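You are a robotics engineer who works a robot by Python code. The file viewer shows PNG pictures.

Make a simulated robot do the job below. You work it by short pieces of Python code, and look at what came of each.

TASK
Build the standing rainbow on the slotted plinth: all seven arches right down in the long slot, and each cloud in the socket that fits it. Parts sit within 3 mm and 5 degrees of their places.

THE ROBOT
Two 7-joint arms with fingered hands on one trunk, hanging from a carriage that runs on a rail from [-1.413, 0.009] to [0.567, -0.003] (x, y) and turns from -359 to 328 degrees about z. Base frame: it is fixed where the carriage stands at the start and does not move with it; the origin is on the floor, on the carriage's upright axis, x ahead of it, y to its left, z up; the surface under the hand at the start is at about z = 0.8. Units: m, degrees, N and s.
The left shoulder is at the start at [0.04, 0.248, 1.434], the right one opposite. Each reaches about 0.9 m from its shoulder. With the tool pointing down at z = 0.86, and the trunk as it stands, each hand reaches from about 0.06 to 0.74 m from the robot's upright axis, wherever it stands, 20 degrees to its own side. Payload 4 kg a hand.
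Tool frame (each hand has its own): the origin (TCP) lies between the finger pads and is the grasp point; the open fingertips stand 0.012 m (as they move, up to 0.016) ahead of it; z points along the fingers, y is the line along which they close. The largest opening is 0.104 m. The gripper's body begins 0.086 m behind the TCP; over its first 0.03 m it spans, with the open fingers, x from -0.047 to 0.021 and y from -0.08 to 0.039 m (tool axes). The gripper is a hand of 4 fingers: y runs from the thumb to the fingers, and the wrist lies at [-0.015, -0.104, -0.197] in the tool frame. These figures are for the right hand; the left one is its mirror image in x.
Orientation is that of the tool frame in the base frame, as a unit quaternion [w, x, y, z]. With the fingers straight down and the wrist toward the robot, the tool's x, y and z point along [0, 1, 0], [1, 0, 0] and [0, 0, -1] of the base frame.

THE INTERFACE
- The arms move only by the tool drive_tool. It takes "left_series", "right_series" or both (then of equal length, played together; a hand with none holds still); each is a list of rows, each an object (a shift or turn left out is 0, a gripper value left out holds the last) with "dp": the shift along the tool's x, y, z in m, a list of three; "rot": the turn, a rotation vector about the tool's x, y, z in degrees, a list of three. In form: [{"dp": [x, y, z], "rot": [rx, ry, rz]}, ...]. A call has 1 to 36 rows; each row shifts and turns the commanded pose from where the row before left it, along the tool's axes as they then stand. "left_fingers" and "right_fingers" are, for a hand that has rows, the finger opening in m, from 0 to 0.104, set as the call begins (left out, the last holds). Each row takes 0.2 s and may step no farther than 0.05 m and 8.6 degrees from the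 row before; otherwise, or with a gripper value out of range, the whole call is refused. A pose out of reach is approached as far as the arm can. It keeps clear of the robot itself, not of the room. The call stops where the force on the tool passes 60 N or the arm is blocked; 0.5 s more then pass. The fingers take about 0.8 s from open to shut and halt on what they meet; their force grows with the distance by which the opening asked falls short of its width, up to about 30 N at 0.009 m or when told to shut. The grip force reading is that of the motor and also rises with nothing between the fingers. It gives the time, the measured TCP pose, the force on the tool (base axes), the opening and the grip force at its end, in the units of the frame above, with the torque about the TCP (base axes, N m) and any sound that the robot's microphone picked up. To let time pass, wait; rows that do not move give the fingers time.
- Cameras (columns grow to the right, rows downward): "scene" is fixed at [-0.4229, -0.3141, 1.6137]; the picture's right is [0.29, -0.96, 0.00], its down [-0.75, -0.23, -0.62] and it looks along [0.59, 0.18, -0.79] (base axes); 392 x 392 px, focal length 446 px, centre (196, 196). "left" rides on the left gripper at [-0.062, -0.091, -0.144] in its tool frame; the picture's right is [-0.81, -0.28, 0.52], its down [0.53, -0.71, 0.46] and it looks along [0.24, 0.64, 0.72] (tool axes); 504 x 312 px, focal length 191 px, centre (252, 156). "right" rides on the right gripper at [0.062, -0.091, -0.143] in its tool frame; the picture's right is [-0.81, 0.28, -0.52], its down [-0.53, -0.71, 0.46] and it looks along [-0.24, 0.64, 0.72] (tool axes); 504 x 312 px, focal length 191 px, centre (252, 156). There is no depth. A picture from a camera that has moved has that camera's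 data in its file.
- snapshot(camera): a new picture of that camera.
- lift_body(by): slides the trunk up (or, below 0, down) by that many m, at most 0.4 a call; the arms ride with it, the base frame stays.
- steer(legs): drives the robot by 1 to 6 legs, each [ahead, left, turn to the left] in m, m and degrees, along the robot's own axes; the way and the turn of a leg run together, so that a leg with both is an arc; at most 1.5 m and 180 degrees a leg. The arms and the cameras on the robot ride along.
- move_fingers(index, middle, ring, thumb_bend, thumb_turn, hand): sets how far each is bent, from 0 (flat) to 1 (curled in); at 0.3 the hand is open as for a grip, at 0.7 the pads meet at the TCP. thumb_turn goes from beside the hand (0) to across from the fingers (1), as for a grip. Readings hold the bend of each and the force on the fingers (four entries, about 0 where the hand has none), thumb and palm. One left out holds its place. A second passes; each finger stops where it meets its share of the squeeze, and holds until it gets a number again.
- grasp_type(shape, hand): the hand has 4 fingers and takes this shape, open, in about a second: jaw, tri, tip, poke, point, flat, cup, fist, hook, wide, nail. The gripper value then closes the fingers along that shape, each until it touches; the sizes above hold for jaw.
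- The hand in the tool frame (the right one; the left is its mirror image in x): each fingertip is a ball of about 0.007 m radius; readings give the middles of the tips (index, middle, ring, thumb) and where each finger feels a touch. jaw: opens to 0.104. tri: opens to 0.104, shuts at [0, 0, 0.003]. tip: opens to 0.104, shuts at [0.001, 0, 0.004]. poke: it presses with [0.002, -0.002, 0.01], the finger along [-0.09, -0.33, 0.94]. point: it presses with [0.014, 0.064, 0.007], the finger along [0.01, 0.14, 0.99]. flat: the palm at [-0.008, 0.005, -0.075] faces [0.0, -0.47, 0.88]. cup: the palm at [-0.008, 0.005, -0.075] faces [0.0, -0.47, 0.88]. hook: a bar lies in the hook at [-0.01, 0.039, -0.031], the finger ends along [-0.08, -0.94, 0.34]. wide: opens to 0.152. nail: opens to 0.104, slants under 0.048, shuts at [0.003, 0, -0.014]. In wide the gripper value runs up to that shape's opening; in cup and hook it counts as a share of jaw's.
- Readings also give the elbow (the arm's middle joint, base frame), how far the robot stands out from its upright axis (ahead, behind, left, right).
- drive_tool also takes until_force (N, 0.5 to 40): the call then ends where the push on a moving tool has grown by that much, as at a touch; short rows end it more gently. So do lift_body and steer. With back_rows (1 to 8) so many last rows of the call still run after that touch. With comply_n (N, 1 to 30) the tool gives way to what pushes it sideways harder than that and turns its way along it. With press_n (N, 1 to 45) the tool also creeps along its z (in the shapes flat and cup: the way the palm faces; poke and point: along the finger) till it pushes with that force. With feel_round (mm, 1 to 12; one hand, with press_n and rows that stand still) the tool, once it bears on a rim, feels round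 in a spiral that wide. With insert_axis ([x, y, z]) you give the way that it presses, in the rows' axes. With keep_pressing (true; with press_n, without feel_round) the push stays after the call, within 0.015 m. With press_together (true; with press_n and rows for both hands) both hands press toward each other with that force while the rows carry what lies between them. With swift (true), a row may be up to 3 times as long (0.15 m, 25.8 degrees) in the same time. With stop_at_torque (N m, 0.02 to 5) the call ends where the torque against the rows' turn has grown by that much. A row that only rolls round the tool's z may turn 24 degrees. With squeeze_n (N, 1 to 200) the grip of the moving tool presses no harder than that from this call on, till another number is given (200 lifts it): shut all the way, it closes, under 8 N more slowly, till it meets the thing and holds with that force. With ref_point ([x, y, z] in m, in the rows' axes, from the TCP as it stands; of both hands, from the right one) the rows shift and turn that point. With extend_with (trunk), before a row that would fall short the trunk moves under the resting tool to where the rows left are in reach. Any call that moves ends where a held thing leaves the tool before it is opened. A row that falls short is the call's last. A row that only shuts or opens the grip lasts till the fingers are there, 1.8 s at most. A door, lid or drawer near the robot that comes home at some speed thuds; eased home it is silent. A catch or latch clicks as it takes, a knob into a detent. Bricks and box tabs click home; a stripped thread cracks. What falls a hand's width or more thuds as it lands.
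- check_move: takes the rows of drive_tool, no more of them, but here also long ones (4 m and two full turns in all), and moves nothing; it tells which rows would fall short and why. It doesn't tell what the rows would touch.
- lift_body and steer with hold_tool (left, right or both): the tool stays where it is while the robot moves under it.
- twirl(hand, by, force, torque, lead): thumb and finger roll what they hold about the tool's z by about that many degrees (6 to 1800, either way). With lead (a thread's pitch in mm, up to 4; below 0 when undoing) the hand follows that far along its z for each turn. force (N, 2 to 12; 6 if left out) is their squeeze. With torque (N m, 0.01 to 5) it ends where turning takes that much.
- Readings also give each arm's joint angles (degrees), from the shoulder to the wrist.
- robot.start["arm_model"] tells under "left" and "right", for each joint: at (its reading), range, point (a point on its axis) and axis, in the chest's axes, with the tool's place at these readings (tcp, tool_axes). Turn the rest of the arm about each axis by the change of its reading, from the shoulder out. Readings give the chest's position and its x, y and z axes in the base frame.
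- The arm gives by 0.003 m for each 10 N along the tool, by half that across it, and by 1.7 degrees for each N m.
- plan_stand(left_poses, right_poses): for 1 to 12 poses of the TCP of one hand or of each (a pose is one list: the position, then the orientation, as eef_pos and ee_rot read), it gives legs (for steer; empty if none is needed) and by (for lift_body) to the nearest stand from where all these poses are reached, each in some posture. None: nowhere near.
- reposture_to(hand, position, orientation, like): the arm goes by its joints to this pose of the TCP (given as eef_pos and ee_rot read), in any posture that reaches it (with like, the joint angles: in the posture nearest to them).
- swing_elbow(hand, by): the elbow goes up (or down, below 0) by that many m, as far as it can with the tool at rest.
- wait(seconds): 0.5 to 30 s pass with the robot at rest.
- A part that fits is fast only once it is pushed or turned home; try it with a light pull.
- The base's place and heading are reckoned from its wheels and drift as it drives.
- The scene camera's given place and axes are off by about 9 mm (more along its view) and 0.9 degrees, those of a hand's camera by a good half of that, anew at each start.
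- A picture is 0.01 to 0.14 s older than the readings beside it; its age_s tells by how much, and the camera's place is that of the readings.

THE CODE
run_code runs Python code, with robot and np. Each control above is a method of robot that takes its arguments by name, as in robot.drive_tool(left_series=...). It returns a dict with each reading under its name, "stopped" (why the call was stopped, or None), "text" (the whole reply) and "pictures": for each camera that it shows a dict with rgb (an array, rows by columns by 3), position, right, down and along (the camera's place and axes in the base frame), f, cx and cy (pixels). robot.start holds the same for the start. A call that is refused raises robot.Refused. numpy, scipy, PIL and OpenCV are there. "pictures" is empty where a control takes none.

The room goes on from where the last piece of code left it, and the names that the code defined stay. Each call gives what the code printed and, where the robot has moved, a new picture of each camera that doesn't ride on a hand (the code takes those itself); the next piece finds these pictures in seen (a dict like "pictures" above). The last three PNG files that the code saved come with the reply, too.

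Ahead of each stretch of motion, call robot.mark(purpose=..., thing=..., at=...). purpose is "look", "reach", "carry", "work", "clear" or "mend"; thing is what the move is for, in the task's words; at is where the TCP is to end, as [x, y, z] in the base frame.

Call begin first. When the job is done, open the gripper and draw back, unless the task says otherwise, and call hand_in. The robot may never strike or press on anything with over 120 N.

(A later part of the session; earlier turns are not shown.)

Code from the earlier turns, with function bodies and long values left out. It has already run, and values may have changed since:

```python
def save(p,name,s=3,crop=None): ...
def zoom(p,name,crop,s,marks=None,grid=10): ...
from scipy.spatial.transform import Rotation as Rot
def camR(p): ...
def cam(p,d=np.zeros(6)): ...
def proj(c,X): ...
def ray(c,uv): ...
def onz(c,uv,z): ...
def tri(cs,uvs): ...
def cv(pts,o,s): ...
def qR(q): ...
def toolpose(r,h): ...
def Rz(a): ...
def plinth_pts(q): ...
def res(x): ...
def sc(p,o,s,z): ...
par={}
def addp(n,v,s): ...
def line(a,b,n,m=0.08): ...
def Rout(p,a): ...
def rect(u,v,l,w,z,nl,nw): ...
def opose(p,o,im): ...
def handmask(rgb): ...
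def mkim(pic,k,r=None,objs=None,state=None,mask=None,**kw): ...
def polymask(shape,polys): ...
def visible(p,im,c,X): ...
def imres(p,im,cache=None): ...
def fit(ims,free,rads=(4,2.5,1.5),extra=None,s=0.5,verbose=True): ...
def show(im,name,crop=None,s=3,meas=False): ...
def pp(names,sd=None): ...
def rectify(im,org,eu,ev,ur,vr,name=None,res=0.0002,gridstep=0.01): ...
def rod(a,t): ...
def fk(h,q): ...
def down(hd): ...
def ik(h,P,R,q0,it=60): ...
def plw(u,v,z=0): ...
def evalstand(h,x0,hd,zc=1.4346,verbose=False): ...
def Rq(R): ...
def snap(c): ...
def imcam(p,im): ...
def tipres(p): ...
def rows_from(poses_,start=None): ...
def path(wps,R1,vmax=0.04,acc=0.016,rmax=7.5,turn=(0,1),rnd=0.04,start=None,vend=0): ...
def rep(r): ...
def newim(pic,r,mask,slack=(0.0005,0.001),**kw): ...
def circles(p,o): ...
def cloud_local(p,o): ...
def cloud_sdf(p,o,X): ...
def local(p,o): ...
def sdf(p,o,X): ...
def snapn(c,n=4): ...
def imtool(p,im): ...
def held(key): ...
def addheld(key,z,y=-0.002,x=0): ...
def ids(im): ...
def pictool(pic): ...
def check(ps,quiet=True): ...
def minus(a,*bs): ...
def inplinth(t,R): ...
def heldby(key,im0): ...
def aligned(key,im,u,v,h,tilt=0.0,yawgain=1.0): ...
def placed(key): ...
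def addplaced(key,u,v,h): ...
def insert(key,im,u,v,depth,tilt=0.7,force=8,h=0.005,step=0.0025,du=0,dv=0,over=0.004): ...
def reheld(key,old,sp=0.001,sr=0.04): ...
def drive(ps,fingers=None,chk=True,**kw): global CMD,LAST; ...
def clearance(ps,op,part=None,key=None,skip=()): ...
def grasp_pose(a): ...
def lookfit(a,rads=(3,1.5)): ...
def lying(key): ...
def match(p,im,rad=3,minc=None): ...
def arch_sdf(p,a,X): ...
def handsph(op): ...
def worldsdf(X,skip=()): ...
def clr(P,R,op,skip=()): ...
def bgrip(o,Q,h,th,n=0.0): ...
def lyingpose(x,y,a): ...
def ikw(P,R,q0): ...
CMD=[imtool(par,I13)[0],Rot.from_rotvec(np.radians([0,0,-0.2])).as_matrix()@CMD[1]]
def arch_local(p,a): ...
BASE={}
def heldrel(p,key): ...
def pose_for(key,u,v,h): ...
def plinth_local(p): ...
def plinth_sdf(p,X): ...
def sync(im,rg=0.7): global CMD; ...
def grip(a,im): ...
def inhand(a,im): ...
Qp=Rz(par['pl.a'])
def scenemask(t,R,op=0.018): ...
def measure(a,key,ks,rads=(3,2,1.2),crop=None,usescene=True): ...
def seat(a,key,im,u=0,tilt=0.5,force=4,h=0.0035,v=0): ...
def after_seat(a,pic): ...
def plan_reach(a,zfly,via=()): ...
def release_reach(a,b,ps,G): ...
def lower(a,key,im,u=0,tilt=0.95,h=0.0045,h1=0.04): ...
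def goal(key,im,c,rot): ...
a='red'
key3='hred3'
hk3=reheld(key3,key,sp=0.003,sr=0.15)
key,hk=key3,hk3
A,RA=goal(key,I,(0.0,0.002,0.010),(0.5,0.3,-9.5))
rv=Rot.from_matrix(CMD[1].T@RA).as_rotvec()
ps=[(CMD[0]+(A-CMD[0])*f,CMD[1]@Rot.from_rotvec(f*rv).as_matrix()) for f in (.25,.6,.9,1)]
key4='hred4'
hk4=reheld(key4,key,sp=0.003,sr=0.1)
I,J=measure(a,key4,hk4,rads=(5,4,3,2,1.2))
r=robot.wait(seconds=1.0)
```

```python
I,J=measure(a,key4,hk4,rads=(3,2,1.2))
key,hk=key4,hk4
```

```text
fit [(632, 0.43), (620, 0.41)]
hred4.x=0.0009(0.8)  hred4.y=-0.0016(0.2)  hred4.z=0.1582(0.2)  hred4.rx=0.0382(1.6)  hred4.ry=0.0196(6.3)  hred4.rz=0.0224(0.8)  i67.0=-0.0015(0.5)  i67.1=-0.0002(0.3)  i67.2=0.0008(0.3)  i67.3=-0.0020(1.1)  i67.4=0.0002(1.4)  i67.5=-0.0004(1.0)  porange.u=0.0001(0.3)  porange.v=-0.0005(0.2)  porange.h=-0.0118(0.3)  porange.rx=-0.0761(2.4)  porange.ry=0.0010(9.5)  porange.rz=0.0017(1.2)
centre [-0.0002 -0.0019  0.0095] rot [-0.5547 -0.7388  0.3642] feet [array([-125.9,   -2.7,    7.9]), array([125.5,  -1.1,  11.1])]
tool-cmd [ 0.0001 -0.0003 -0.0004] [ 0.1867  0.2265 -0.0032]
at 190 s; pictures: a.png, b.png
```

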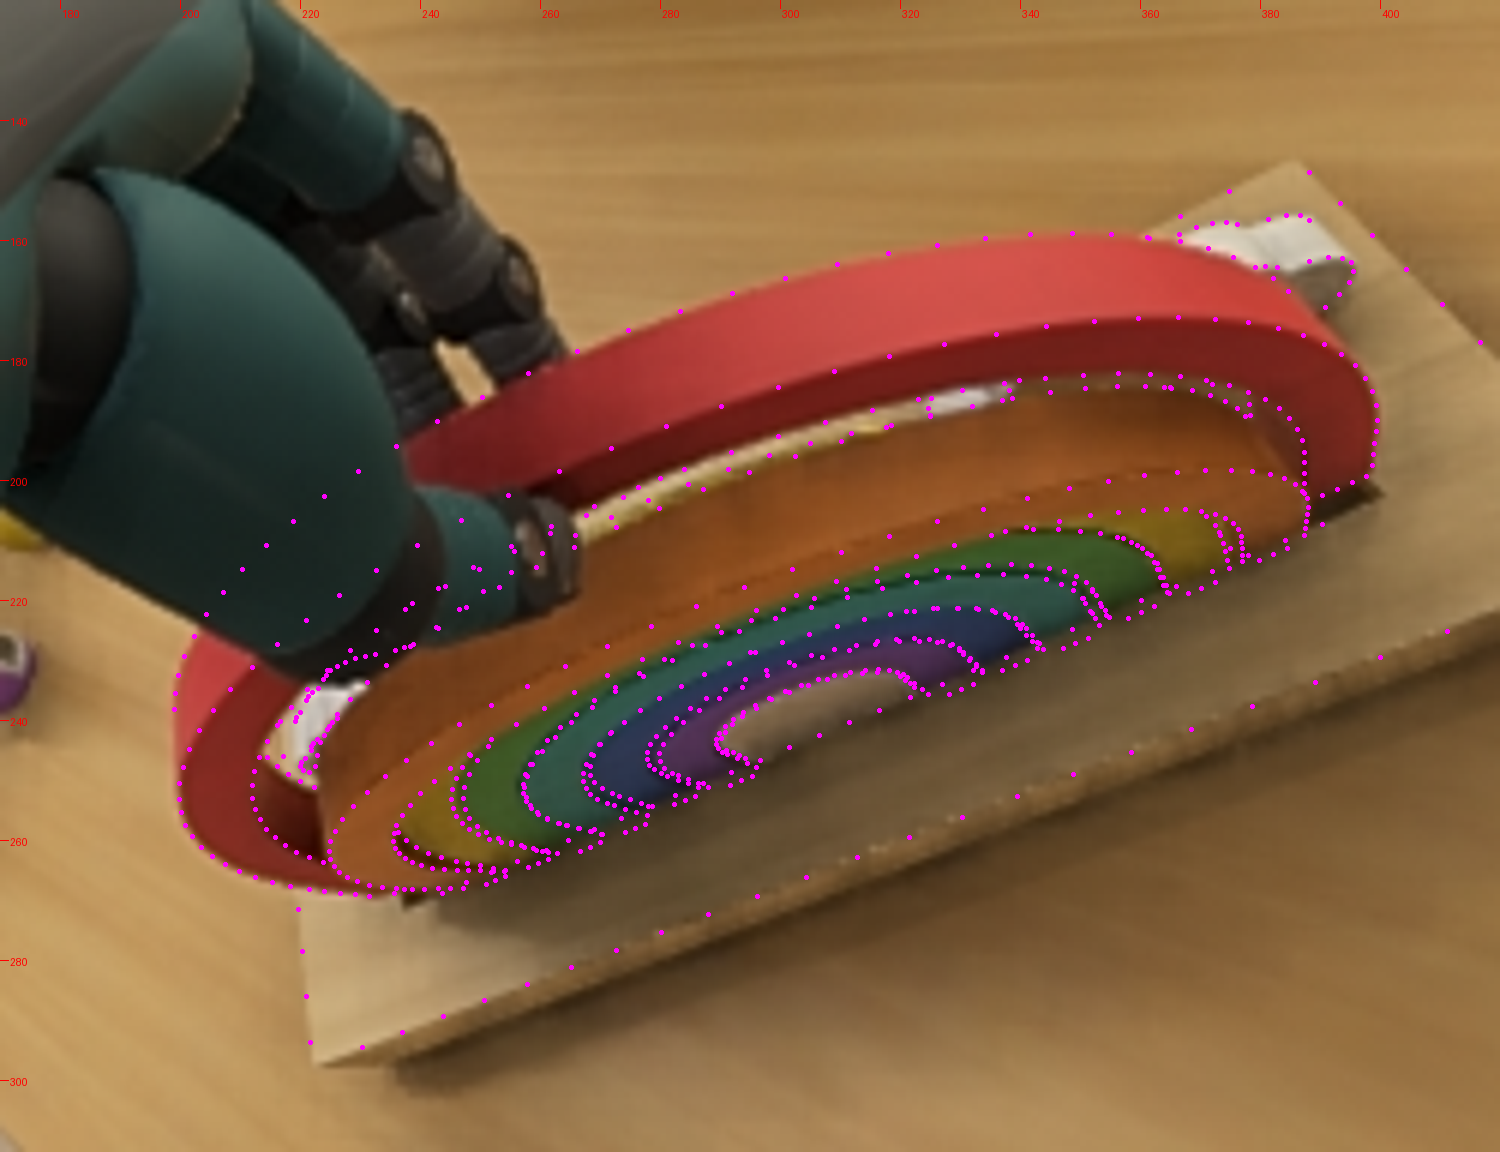

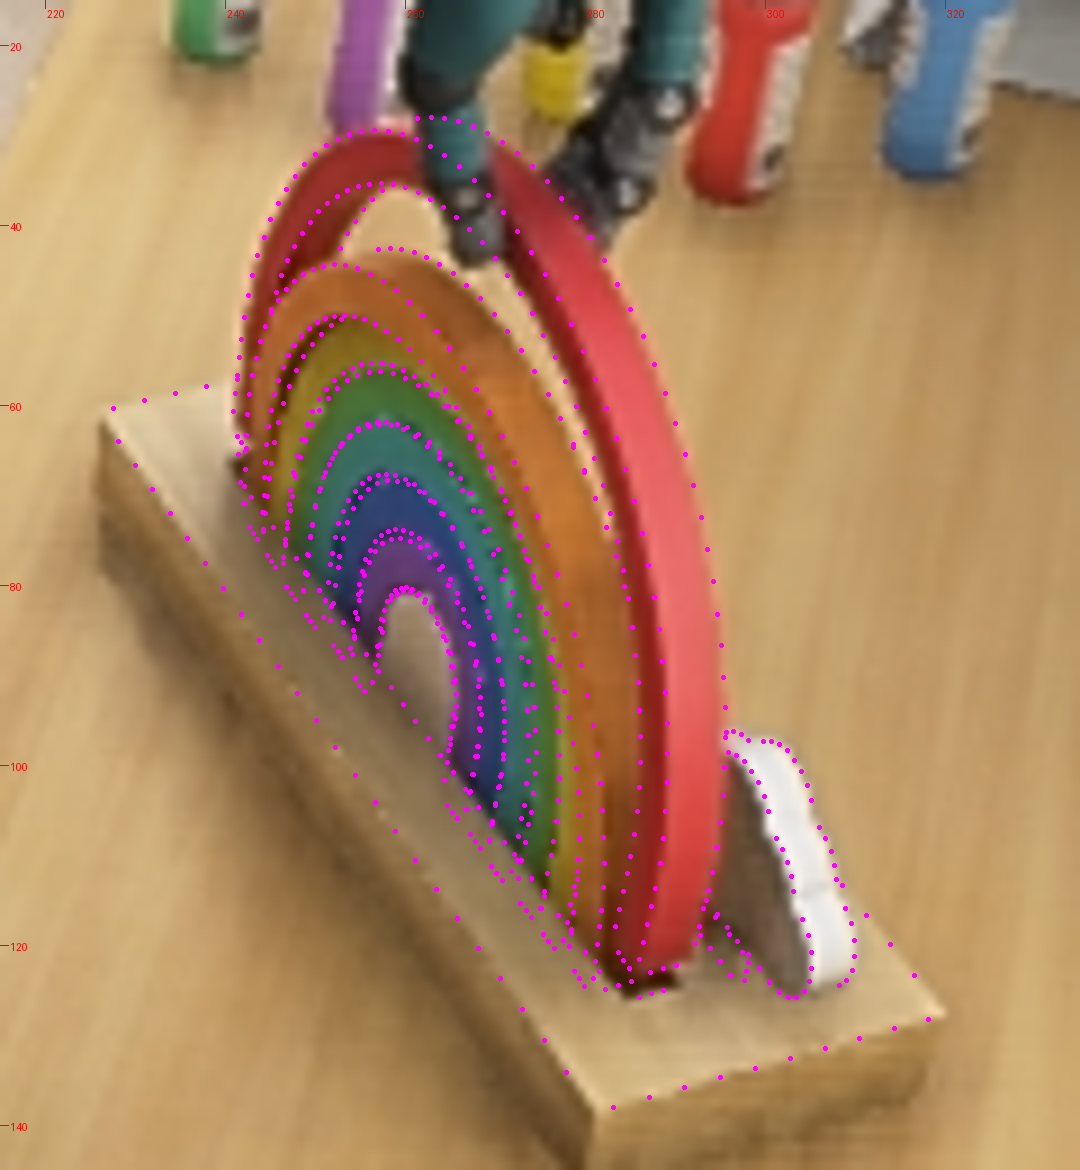

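```python
robot.mark(purpose='carry',thing='red arch',at=pose_for(key,0.0,0,-0.0135)[0].tolist())
A,RA=aligned(key,I,0.0,0.0001,0.0025,tilt=0.8)
rv=Rot.from_matrix(CMD[1].T@RA).as_rotvec()
ps=[(CMD[0]+(A-CMD[0])*[f,f,g],CMD[1]@Rot.from_rotvec(f*rv).as_matrix()) for f,g in ((.5,.25),(.9,.65),(1,1))]
r=drive(ps,until_force=4)
print(r['left_fingertips'],r.get('left_touch'))
```

```text
t 190.9 stop None pos [ 0.5577 -0.2377  0.9934] err mm [-0.5  1.3 -1.9] rot err [-0.12 -0.02  0.04] F [0.8, 0.2, -0.2] M [0.03, -0.04, -0.02] w 0.0089 g 12.4 [8.4, 3.3, 0.0, 0.1, 11.9, 0.0]
["left joints allow a turn about the tool's z of: [170.0, -190.0]"]
[[-0.0095, 0.0102, 0.0052], [0.01, 0.0117, 0.0038], [0.0248, -0.0037, -0.066], [-0.0001, -0.0167, 0.0033]] [[-0.0084, 0.0064, 0.0052], [0.01, 0.0054, 0.004], None, [0.0, -0.0117, 0.004]]
at 191 s; pictures: scene
```

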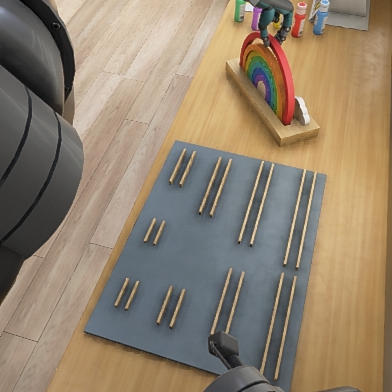

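```python
I,J=measure(a,key,hk,rads=(3,2,1.2))
```

```text
fit [(590, 0.43), (611, 0.42)]
hred4.x=0.0018(1.2)  hred4.y=-0.0016(0.2)  hred4.z=0.1582(0.2)  hred4.rx=0.0420(1.8)  hred4.ry=0.0145(9.1)  hred4.rz=0.0100(0.9)  i68.0=-0.0019(0.5)  i68.1=-0.0008(0.3)  i68.2=0.0011(0.3)  i68.3=-0.0011(1.2)  i68.4=-0.0012(1.5)  i68.5=-0.0014(1.0)  porange.u=0.0002(0.3)  porange.v=-0.0008(0.2)  porange.h=-0.0120(0.3)  porange.rx=-0.0762(2.5)  porange.ry=-0.0003(9.5)  porange.rz=0.0025(1.3)
centre [0.0005 0.0002 0.0019] rot [-0.2508  0.0658  1.0657] feet [array([-125.1,   -2.2,    2. ]), array([126.2,   2.5,   1.7])]
tool-cmd [ 0.      0.0003 -0.0011] [-0.0373 -0.0608  0.3522]
at 191 s; pictures: a.png, b.png
```

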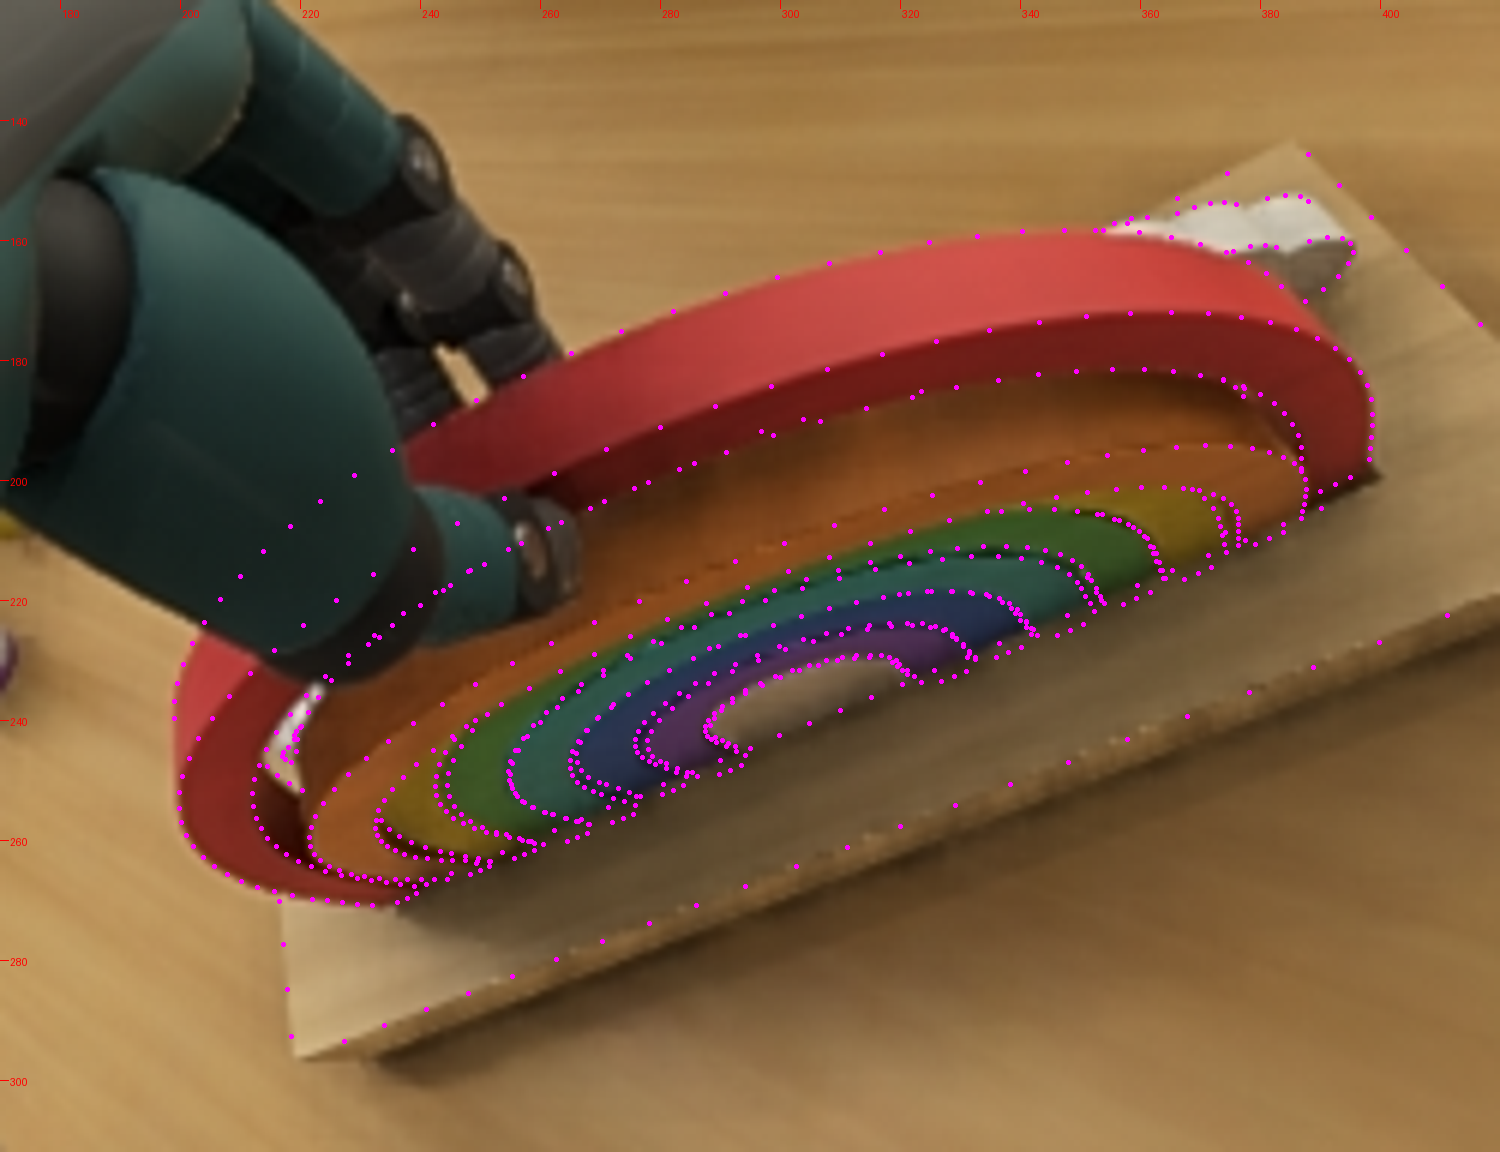

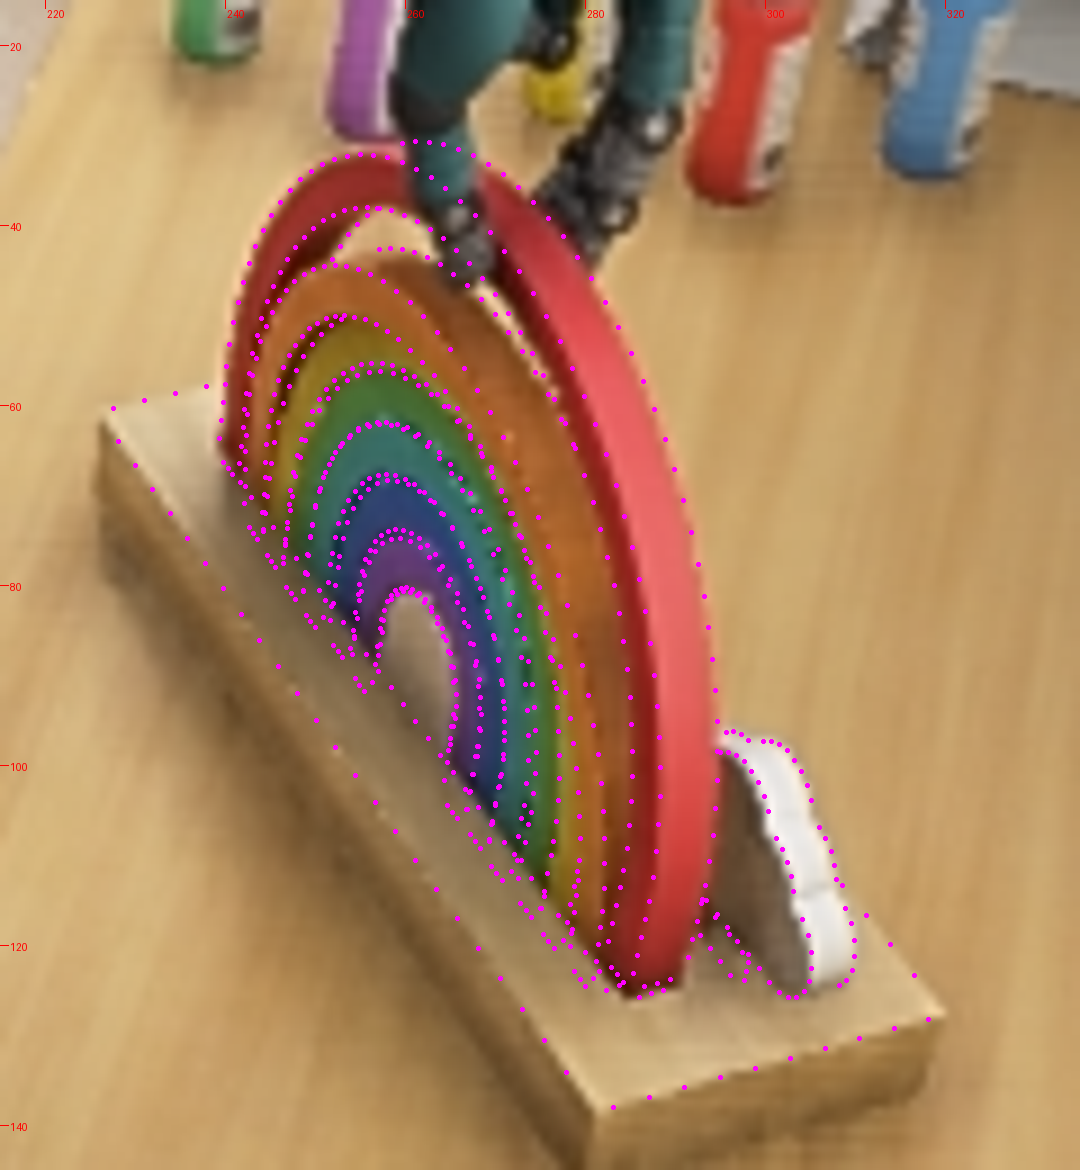

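```python
A,RA=aligned(key,I,0.0002,0.0001,0.0015,tilt=0.0)
r=drive([(A,RA)],until_force=4)
print(r['left_fingertips'],r.get('left_touch'))
```

```text
t 191.3 stop None pos [ 0.5576 -0.2377  0.993 ] err mm [-0.5  1.7 -1.9] rot err [ 0.03 -0.11  0.38] F [0.3, 0.1, -1.2] M [0.0, -0.03, -0.01] w 0.0089 g 11.9 [8.3, 3.3, 0.0, 0.0, 11.7, 0.0]
["left joints allow a turn about the tool's z of: [170.0, -190.0]"]
[[-0.0095, 0.0102, 0.0052], [0.01, 0.0117, 0.0038], [0.0248, -0.0037, -0.066], [-0.0001, -0.0167, 0.0033]] [[-0.0092, 0.0068, 0.006], [0.0099, 0.0061, 0.0033], None, [-0.0002, -0.0115, 0.0033]]
at 191 s; pictures: scene
```

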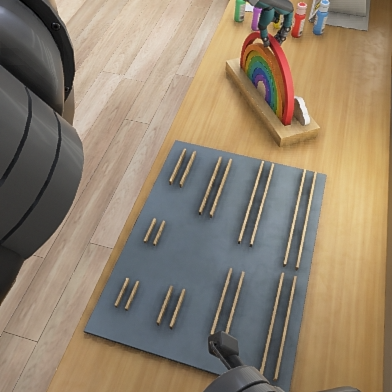

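```python
I,J=measure(a,key,hk,rads=(2.5,2,1.2))
```

```text
fit [(591, 0.4), (616, 0.42)]
hred4.x=0.0011(1.1)  hred4.y=-0.0016(0.2)  hred4.z=0.1583(0.2)  hred4.rx=0.0410(1.8)  hred4.ry=0.0216(8.3)  hred4.rz=0.0050(0.9)  i69.0=-0.0019(0.5)  i69.1=-0.0015(0.3)  i69.2=-0.0006(0.3)  i69.3=-0.0016(1.2)  i69.4=0.0006(1.5)  i69.5=-0.0033(1.0)  porange.u=0.0001(0.3)  porange.v=-0.0004(0.2)  porange.h=-0.0118(0.3)  porange.rx=-0.0729(2.5)  porange.ry=0.0004(9.6)  porange.rz=0.0008(1.2)
centre [0.0008 0.     0.0014] rot [-0.269  -0.3089  0.5487] feet [array([-124.9,   -1.2,    0.8]), array([126.5,   1.2,   2.1])]
tool-cmd [ 0.0001  0.0007 -0.0011] [-0.0243 -0.0236  0.6105]
at 191 s; pictures: a.png, b.png
```

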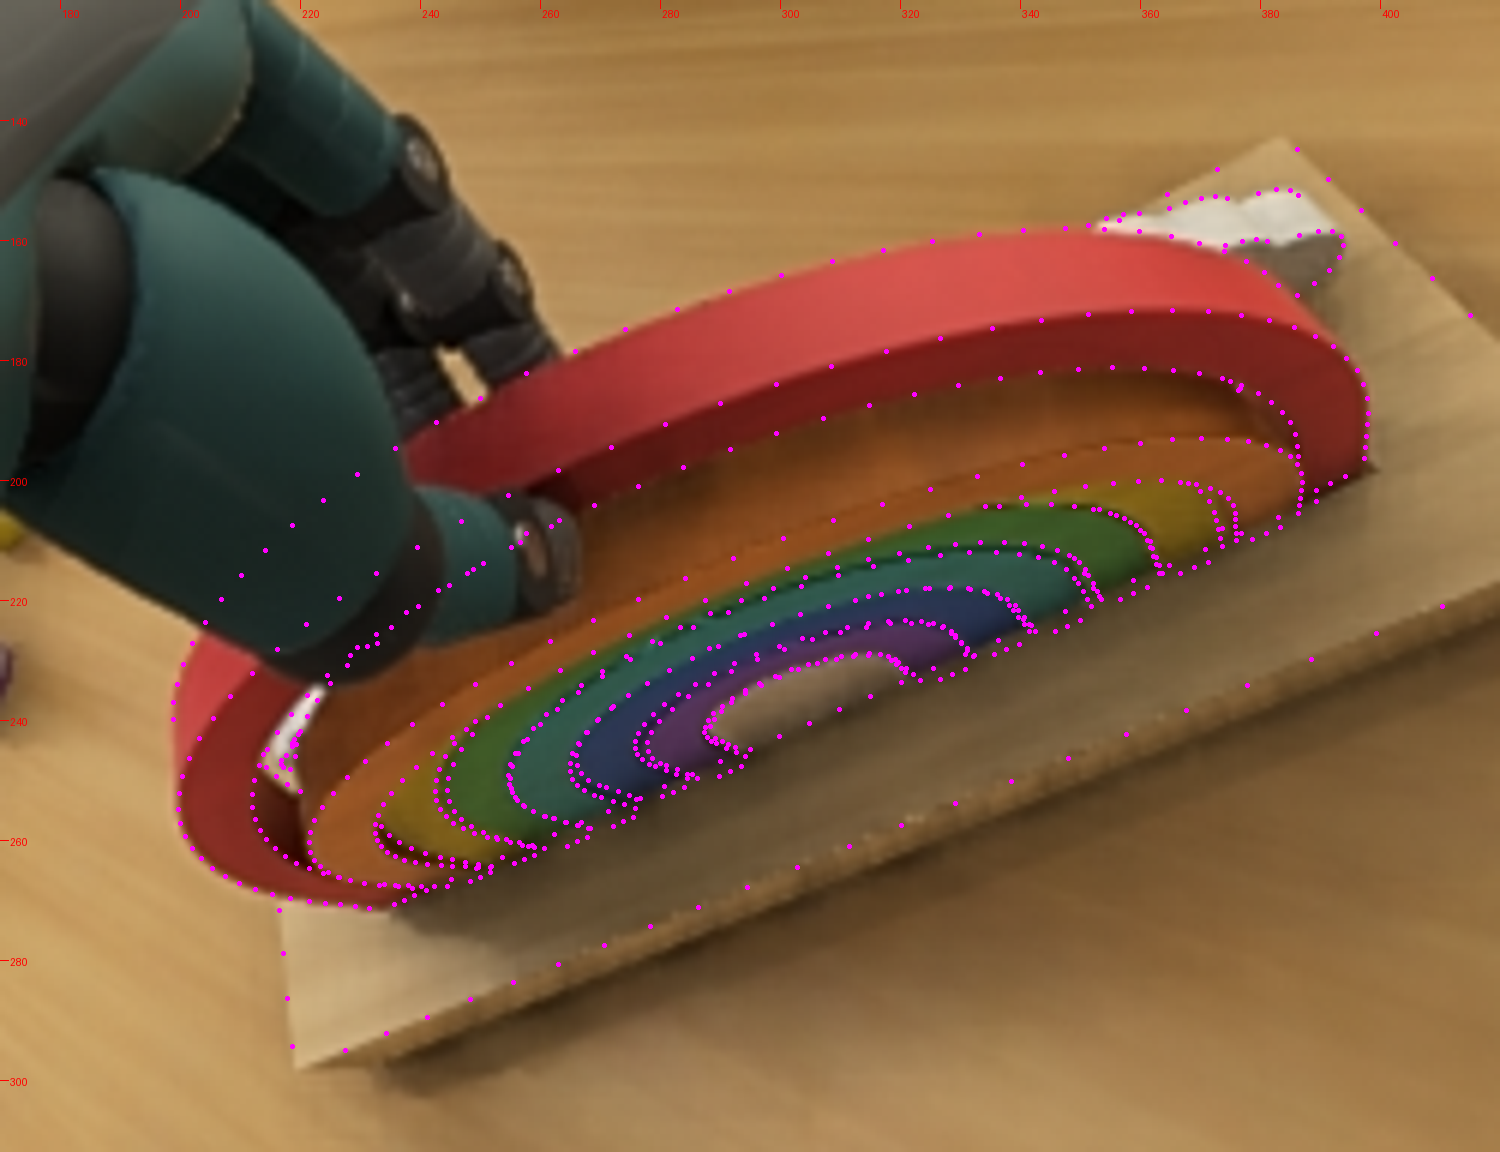

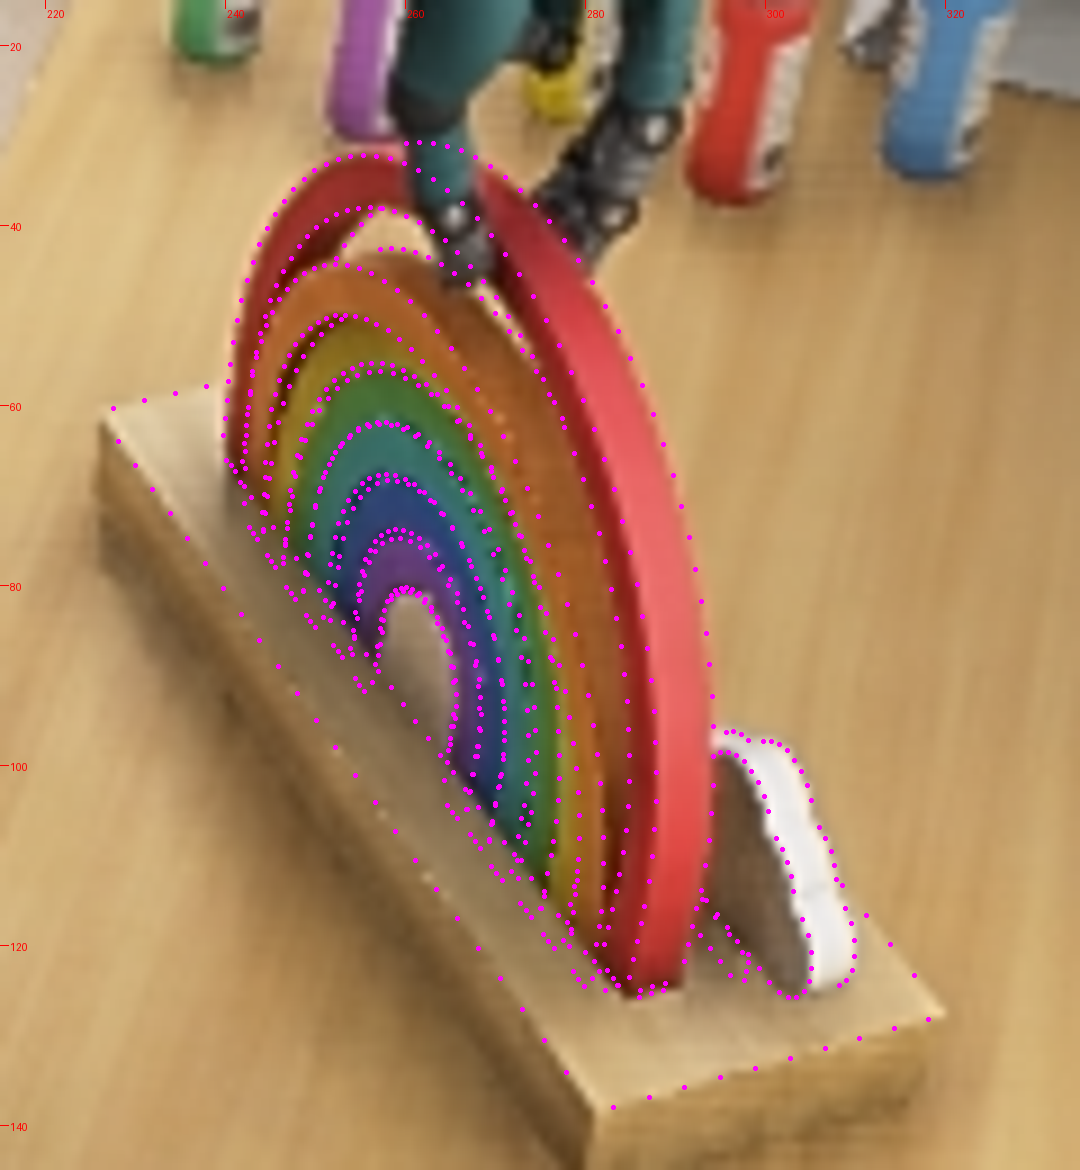

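```python
z0=imtool(par,I)[0][2]-inplinth(*held(key)(par,I))[0][2]
A,RA=aligned(key,I,0.0001,0.0001,0.0014,tilt=0.3,yawgain=0.85)
ps=[(A,RA),(A,RA)]+[(A-[0,0,0.0015*k],RA) for k in range(1,4)]
r=drive(ps,until_force=2.5)
print('depth',z0-pictool(snap('left')[0])[0][2],r['left_fingertips'])
```

```text
t 193.3 stop stopped in row 5 (left hand): the force on the tool changed by as much as was asked; the commanded pose now lies on the row's line, as far along as the tool got pos [ 0.558  -0.238   0.9894] err mm [ 0.1  0.6 -0.5] rot err [ 0.31 -0.03  0.01] F [0.1, 0.8, 0.3] M [0.02, 0.01, 0.04] w 0.009 g 12.4 [8.5, 3.5, 0.0, 0.0, 12.1, 0.0]
["left joints allow a turn about the tool's z of: [160.0, -190.0]", "stopped in row 5 (left hand): the force on the tool changed by as much as was asked; the commanded pose now lies on the row's line, as far along as the tool got"]
depth 0.0019083629141974923 [[-0.0095, 0.0102, 0.0052], [0.01, 0.0117, 0.0038], [0.0248, -0.0037, -0.066], [-0.0001, -0.0167, 0.0033]]
at 193 s; pictures: scene
```

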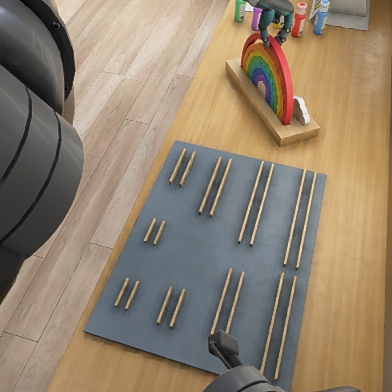

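```python
I,J=measure(a,key,hk,rads=(3,2,1.2))
zoom(I['pic'],'c.png',(170,120,420,312),6)
```

```text
fit [(573, 0.46), (604, 0.44)]
hred4.x=0.0008(1.5)  hred4.y=-0.0015(0.2)  hred4.z=0.1583(0.2)  hred4.rx=0.0454(1.8)  hred4.ry=0.0101(11.4)  hred4.rz=0.0071(1.0)  i70.0=-0.0018(0.5)  i70.1=-0.0005(0.3)  i70.2=-0.0002(0.3)  i70.3=-0.0000(1.1)  i70.4=0.0012(1.4)  i70.5=-0.0028(1.0)  porange.u=-0.0003(0.3)  porange.v=-0.0017(0.3)  porange.h=-0.0114(0.3)  porange.rx=-0.0641(3.0)  porange.ry=-0.0004(9.3)  porange.rz=0.0004(1.5)
centre [-0.0007  0.0009 -0.0008] rot [ 0.3621  0.28   -0.5687] feet [array([-126.4,    2.2,   -0.2]), array([125. ,  -0.3,  -1.4])]
tool-cmd [ 0.001  -0.0005  0.0017] [0.3103 0.0268 0.0887]
at 193 s; pictures: a.png, b.png, c.png
```

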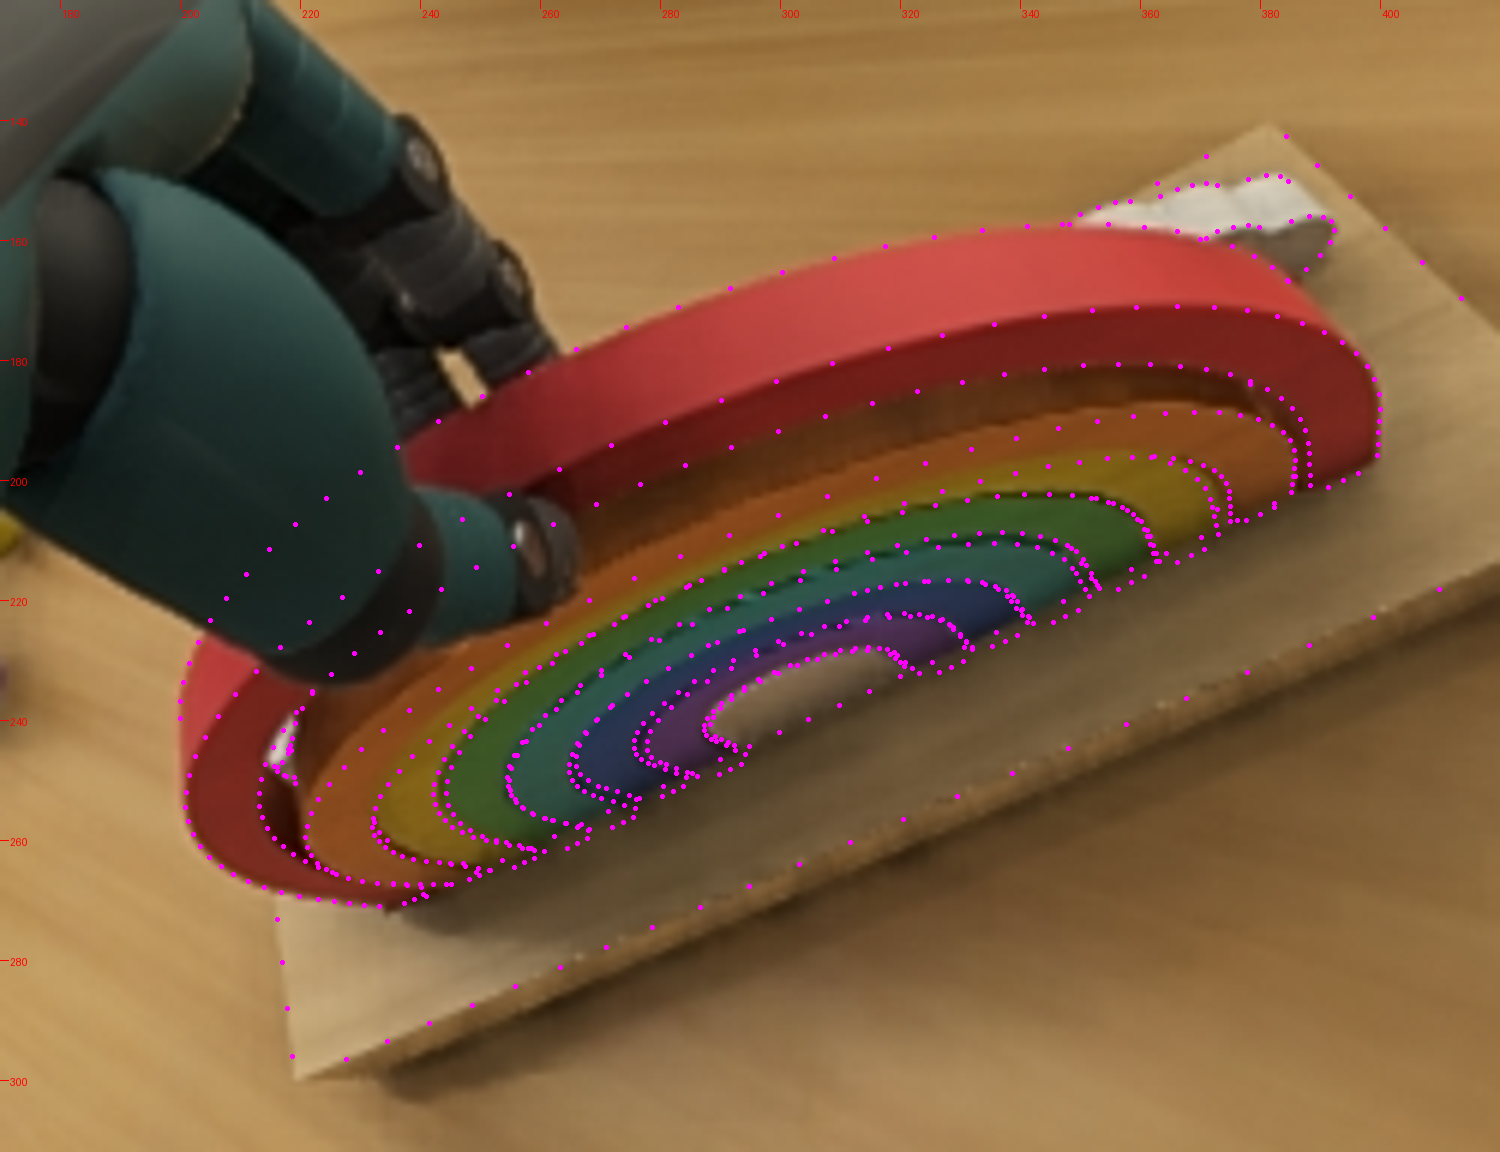

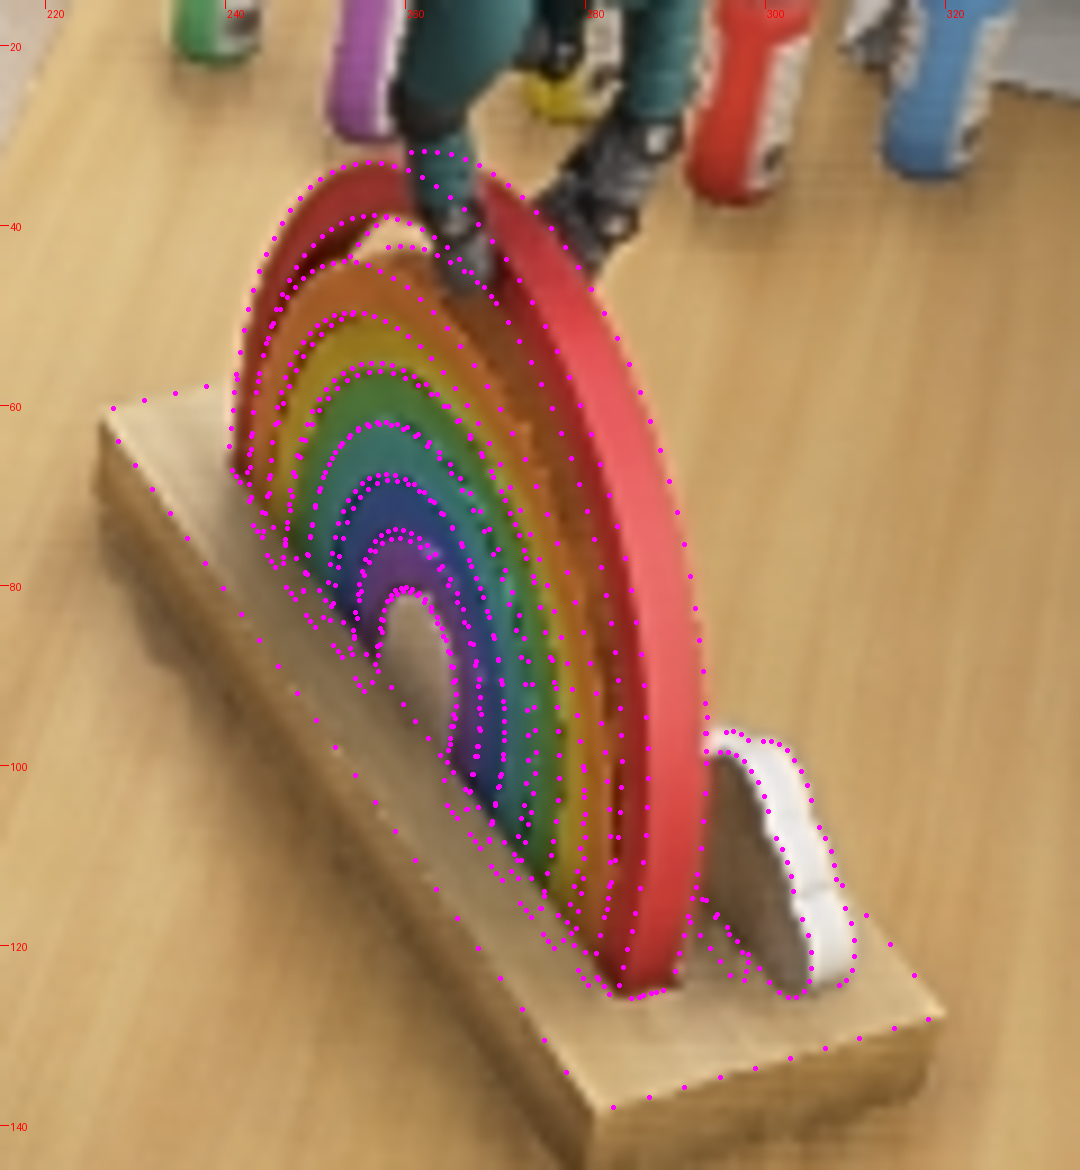

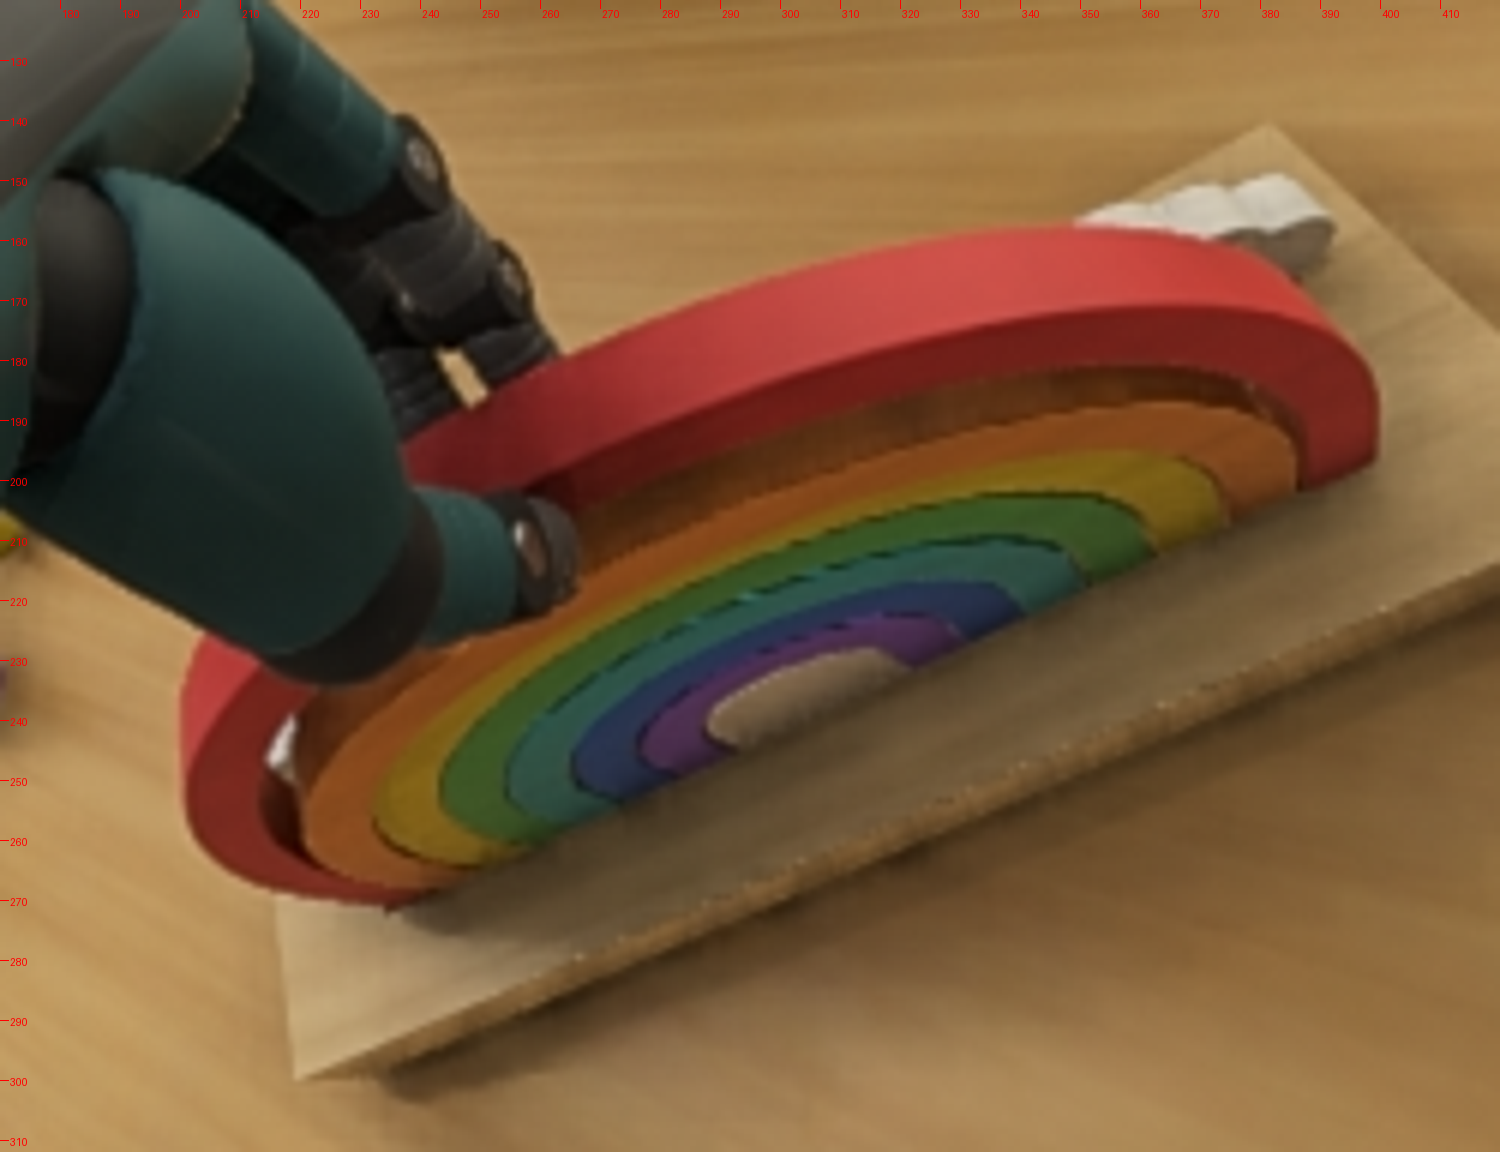

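```python
robot.mark(purpose='mend',thing='red arch',at=CMD[0].tolist())
par[key+'.x']=0.0011;par[key+'.ry']=0.019;par[key+'.rx']=0.043;par[key+'.rz']=0.006
A,RA=goal(key,I,(0.0003,0.0,-0.0002),(0.0,0.65,0.0))
rv=Rot.from_matrix(CMD[1].T@RA).as_rotvec()
print(Qp.T@(A-CMD[0]),np.degrees(Qp.T@CMD[1]@rv))
ps=[(CMD[0]+(A-CMD[0])*[f,f,g],CMD[1]@Rot.from_rotvec(f*rv).as_matrix()) for f,g in ((.5,.8),(1,1),(1,1))]
r=drive(ps,until_force=4)
print(r['left_fingertips'])
```

```text
[0.0017 0.     0.0007] [-0.2215  0.878   0.5003]
t 194.2 stop None pos [ 0.5581 -0.2387  0.9911] err mm [-1.1 -1.2  0.5] rot err [ 0.   -0.08 -0.03] F [0.0, 0.5, -0.2] M [0.02, 0.03, 0.03] w 0.009 g 12.5 [8.2, 3.7, 0.0, 0.0, 12.1, 0.0]
["left joints allow a turn about the tool's z of: [160.0, -190.0]"]
[[-0.0095, 0.0102, 0.0052], [0.01, 0.0117, 0.0038], [0.0248, -0.0037, -0.066], [-0.0001, -0.0167, 0.0033]]
at 194 s; pictures: scene
```

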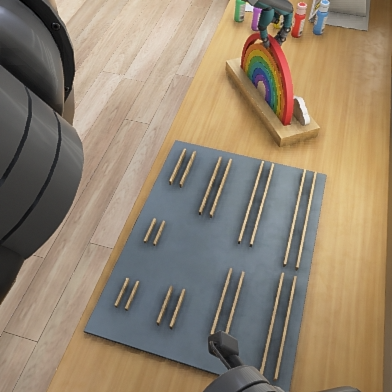

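```python
par['porange.rx']=-0.035;par['porange.v']=0;par['porange.h']=-0.0128
I,J=measure(a,key,hk,rads=(3,2,1.2))
zoom(I['pic'],'c.png',(170,120,420,312),6)
```

```text
fit [(639, 0.48), (640, 0.44)]
hred4.x=0.0011(1.6)  hred4.y=-0.0015(0.2)  hred4.z=0.1583(0.2)  hred4.rx=0.0506(1.8)  hred4.ry=0.0208(11.8)  hred4.rz=0.0150(1.0)  i71.0=-0.0021(0.5)  i71.1=-0.0010(0.3)  i71.2=-0.0010(0.3)  i71.3=0.0016(1.0)  i71.4=0.0025(1.4)  i71.5=-0.0032(1.0)  porange.u=-0.0001(0.3)  porange.v=-0.0010(0.3)  porange.h=-0.0123(0.3)  porange.rx=-0.0095(3.0)  porange.ry=-0.0011(9.5)  porange.rz=0.0017(1.4)
centre [-0.0007  0.0005 -0.0016] rot [ 0.1775  0.7183 -0.4963] feet [array([-126.4,    1.6,    0. ]), array([124.9,  -0.6,  -3.1])]
tool-cmd [ 0.0003 -0.001   0.0003] [-0.0005  0.0236  0.1092]
at 194 s; pictures: a.png, b.png, c.png
```

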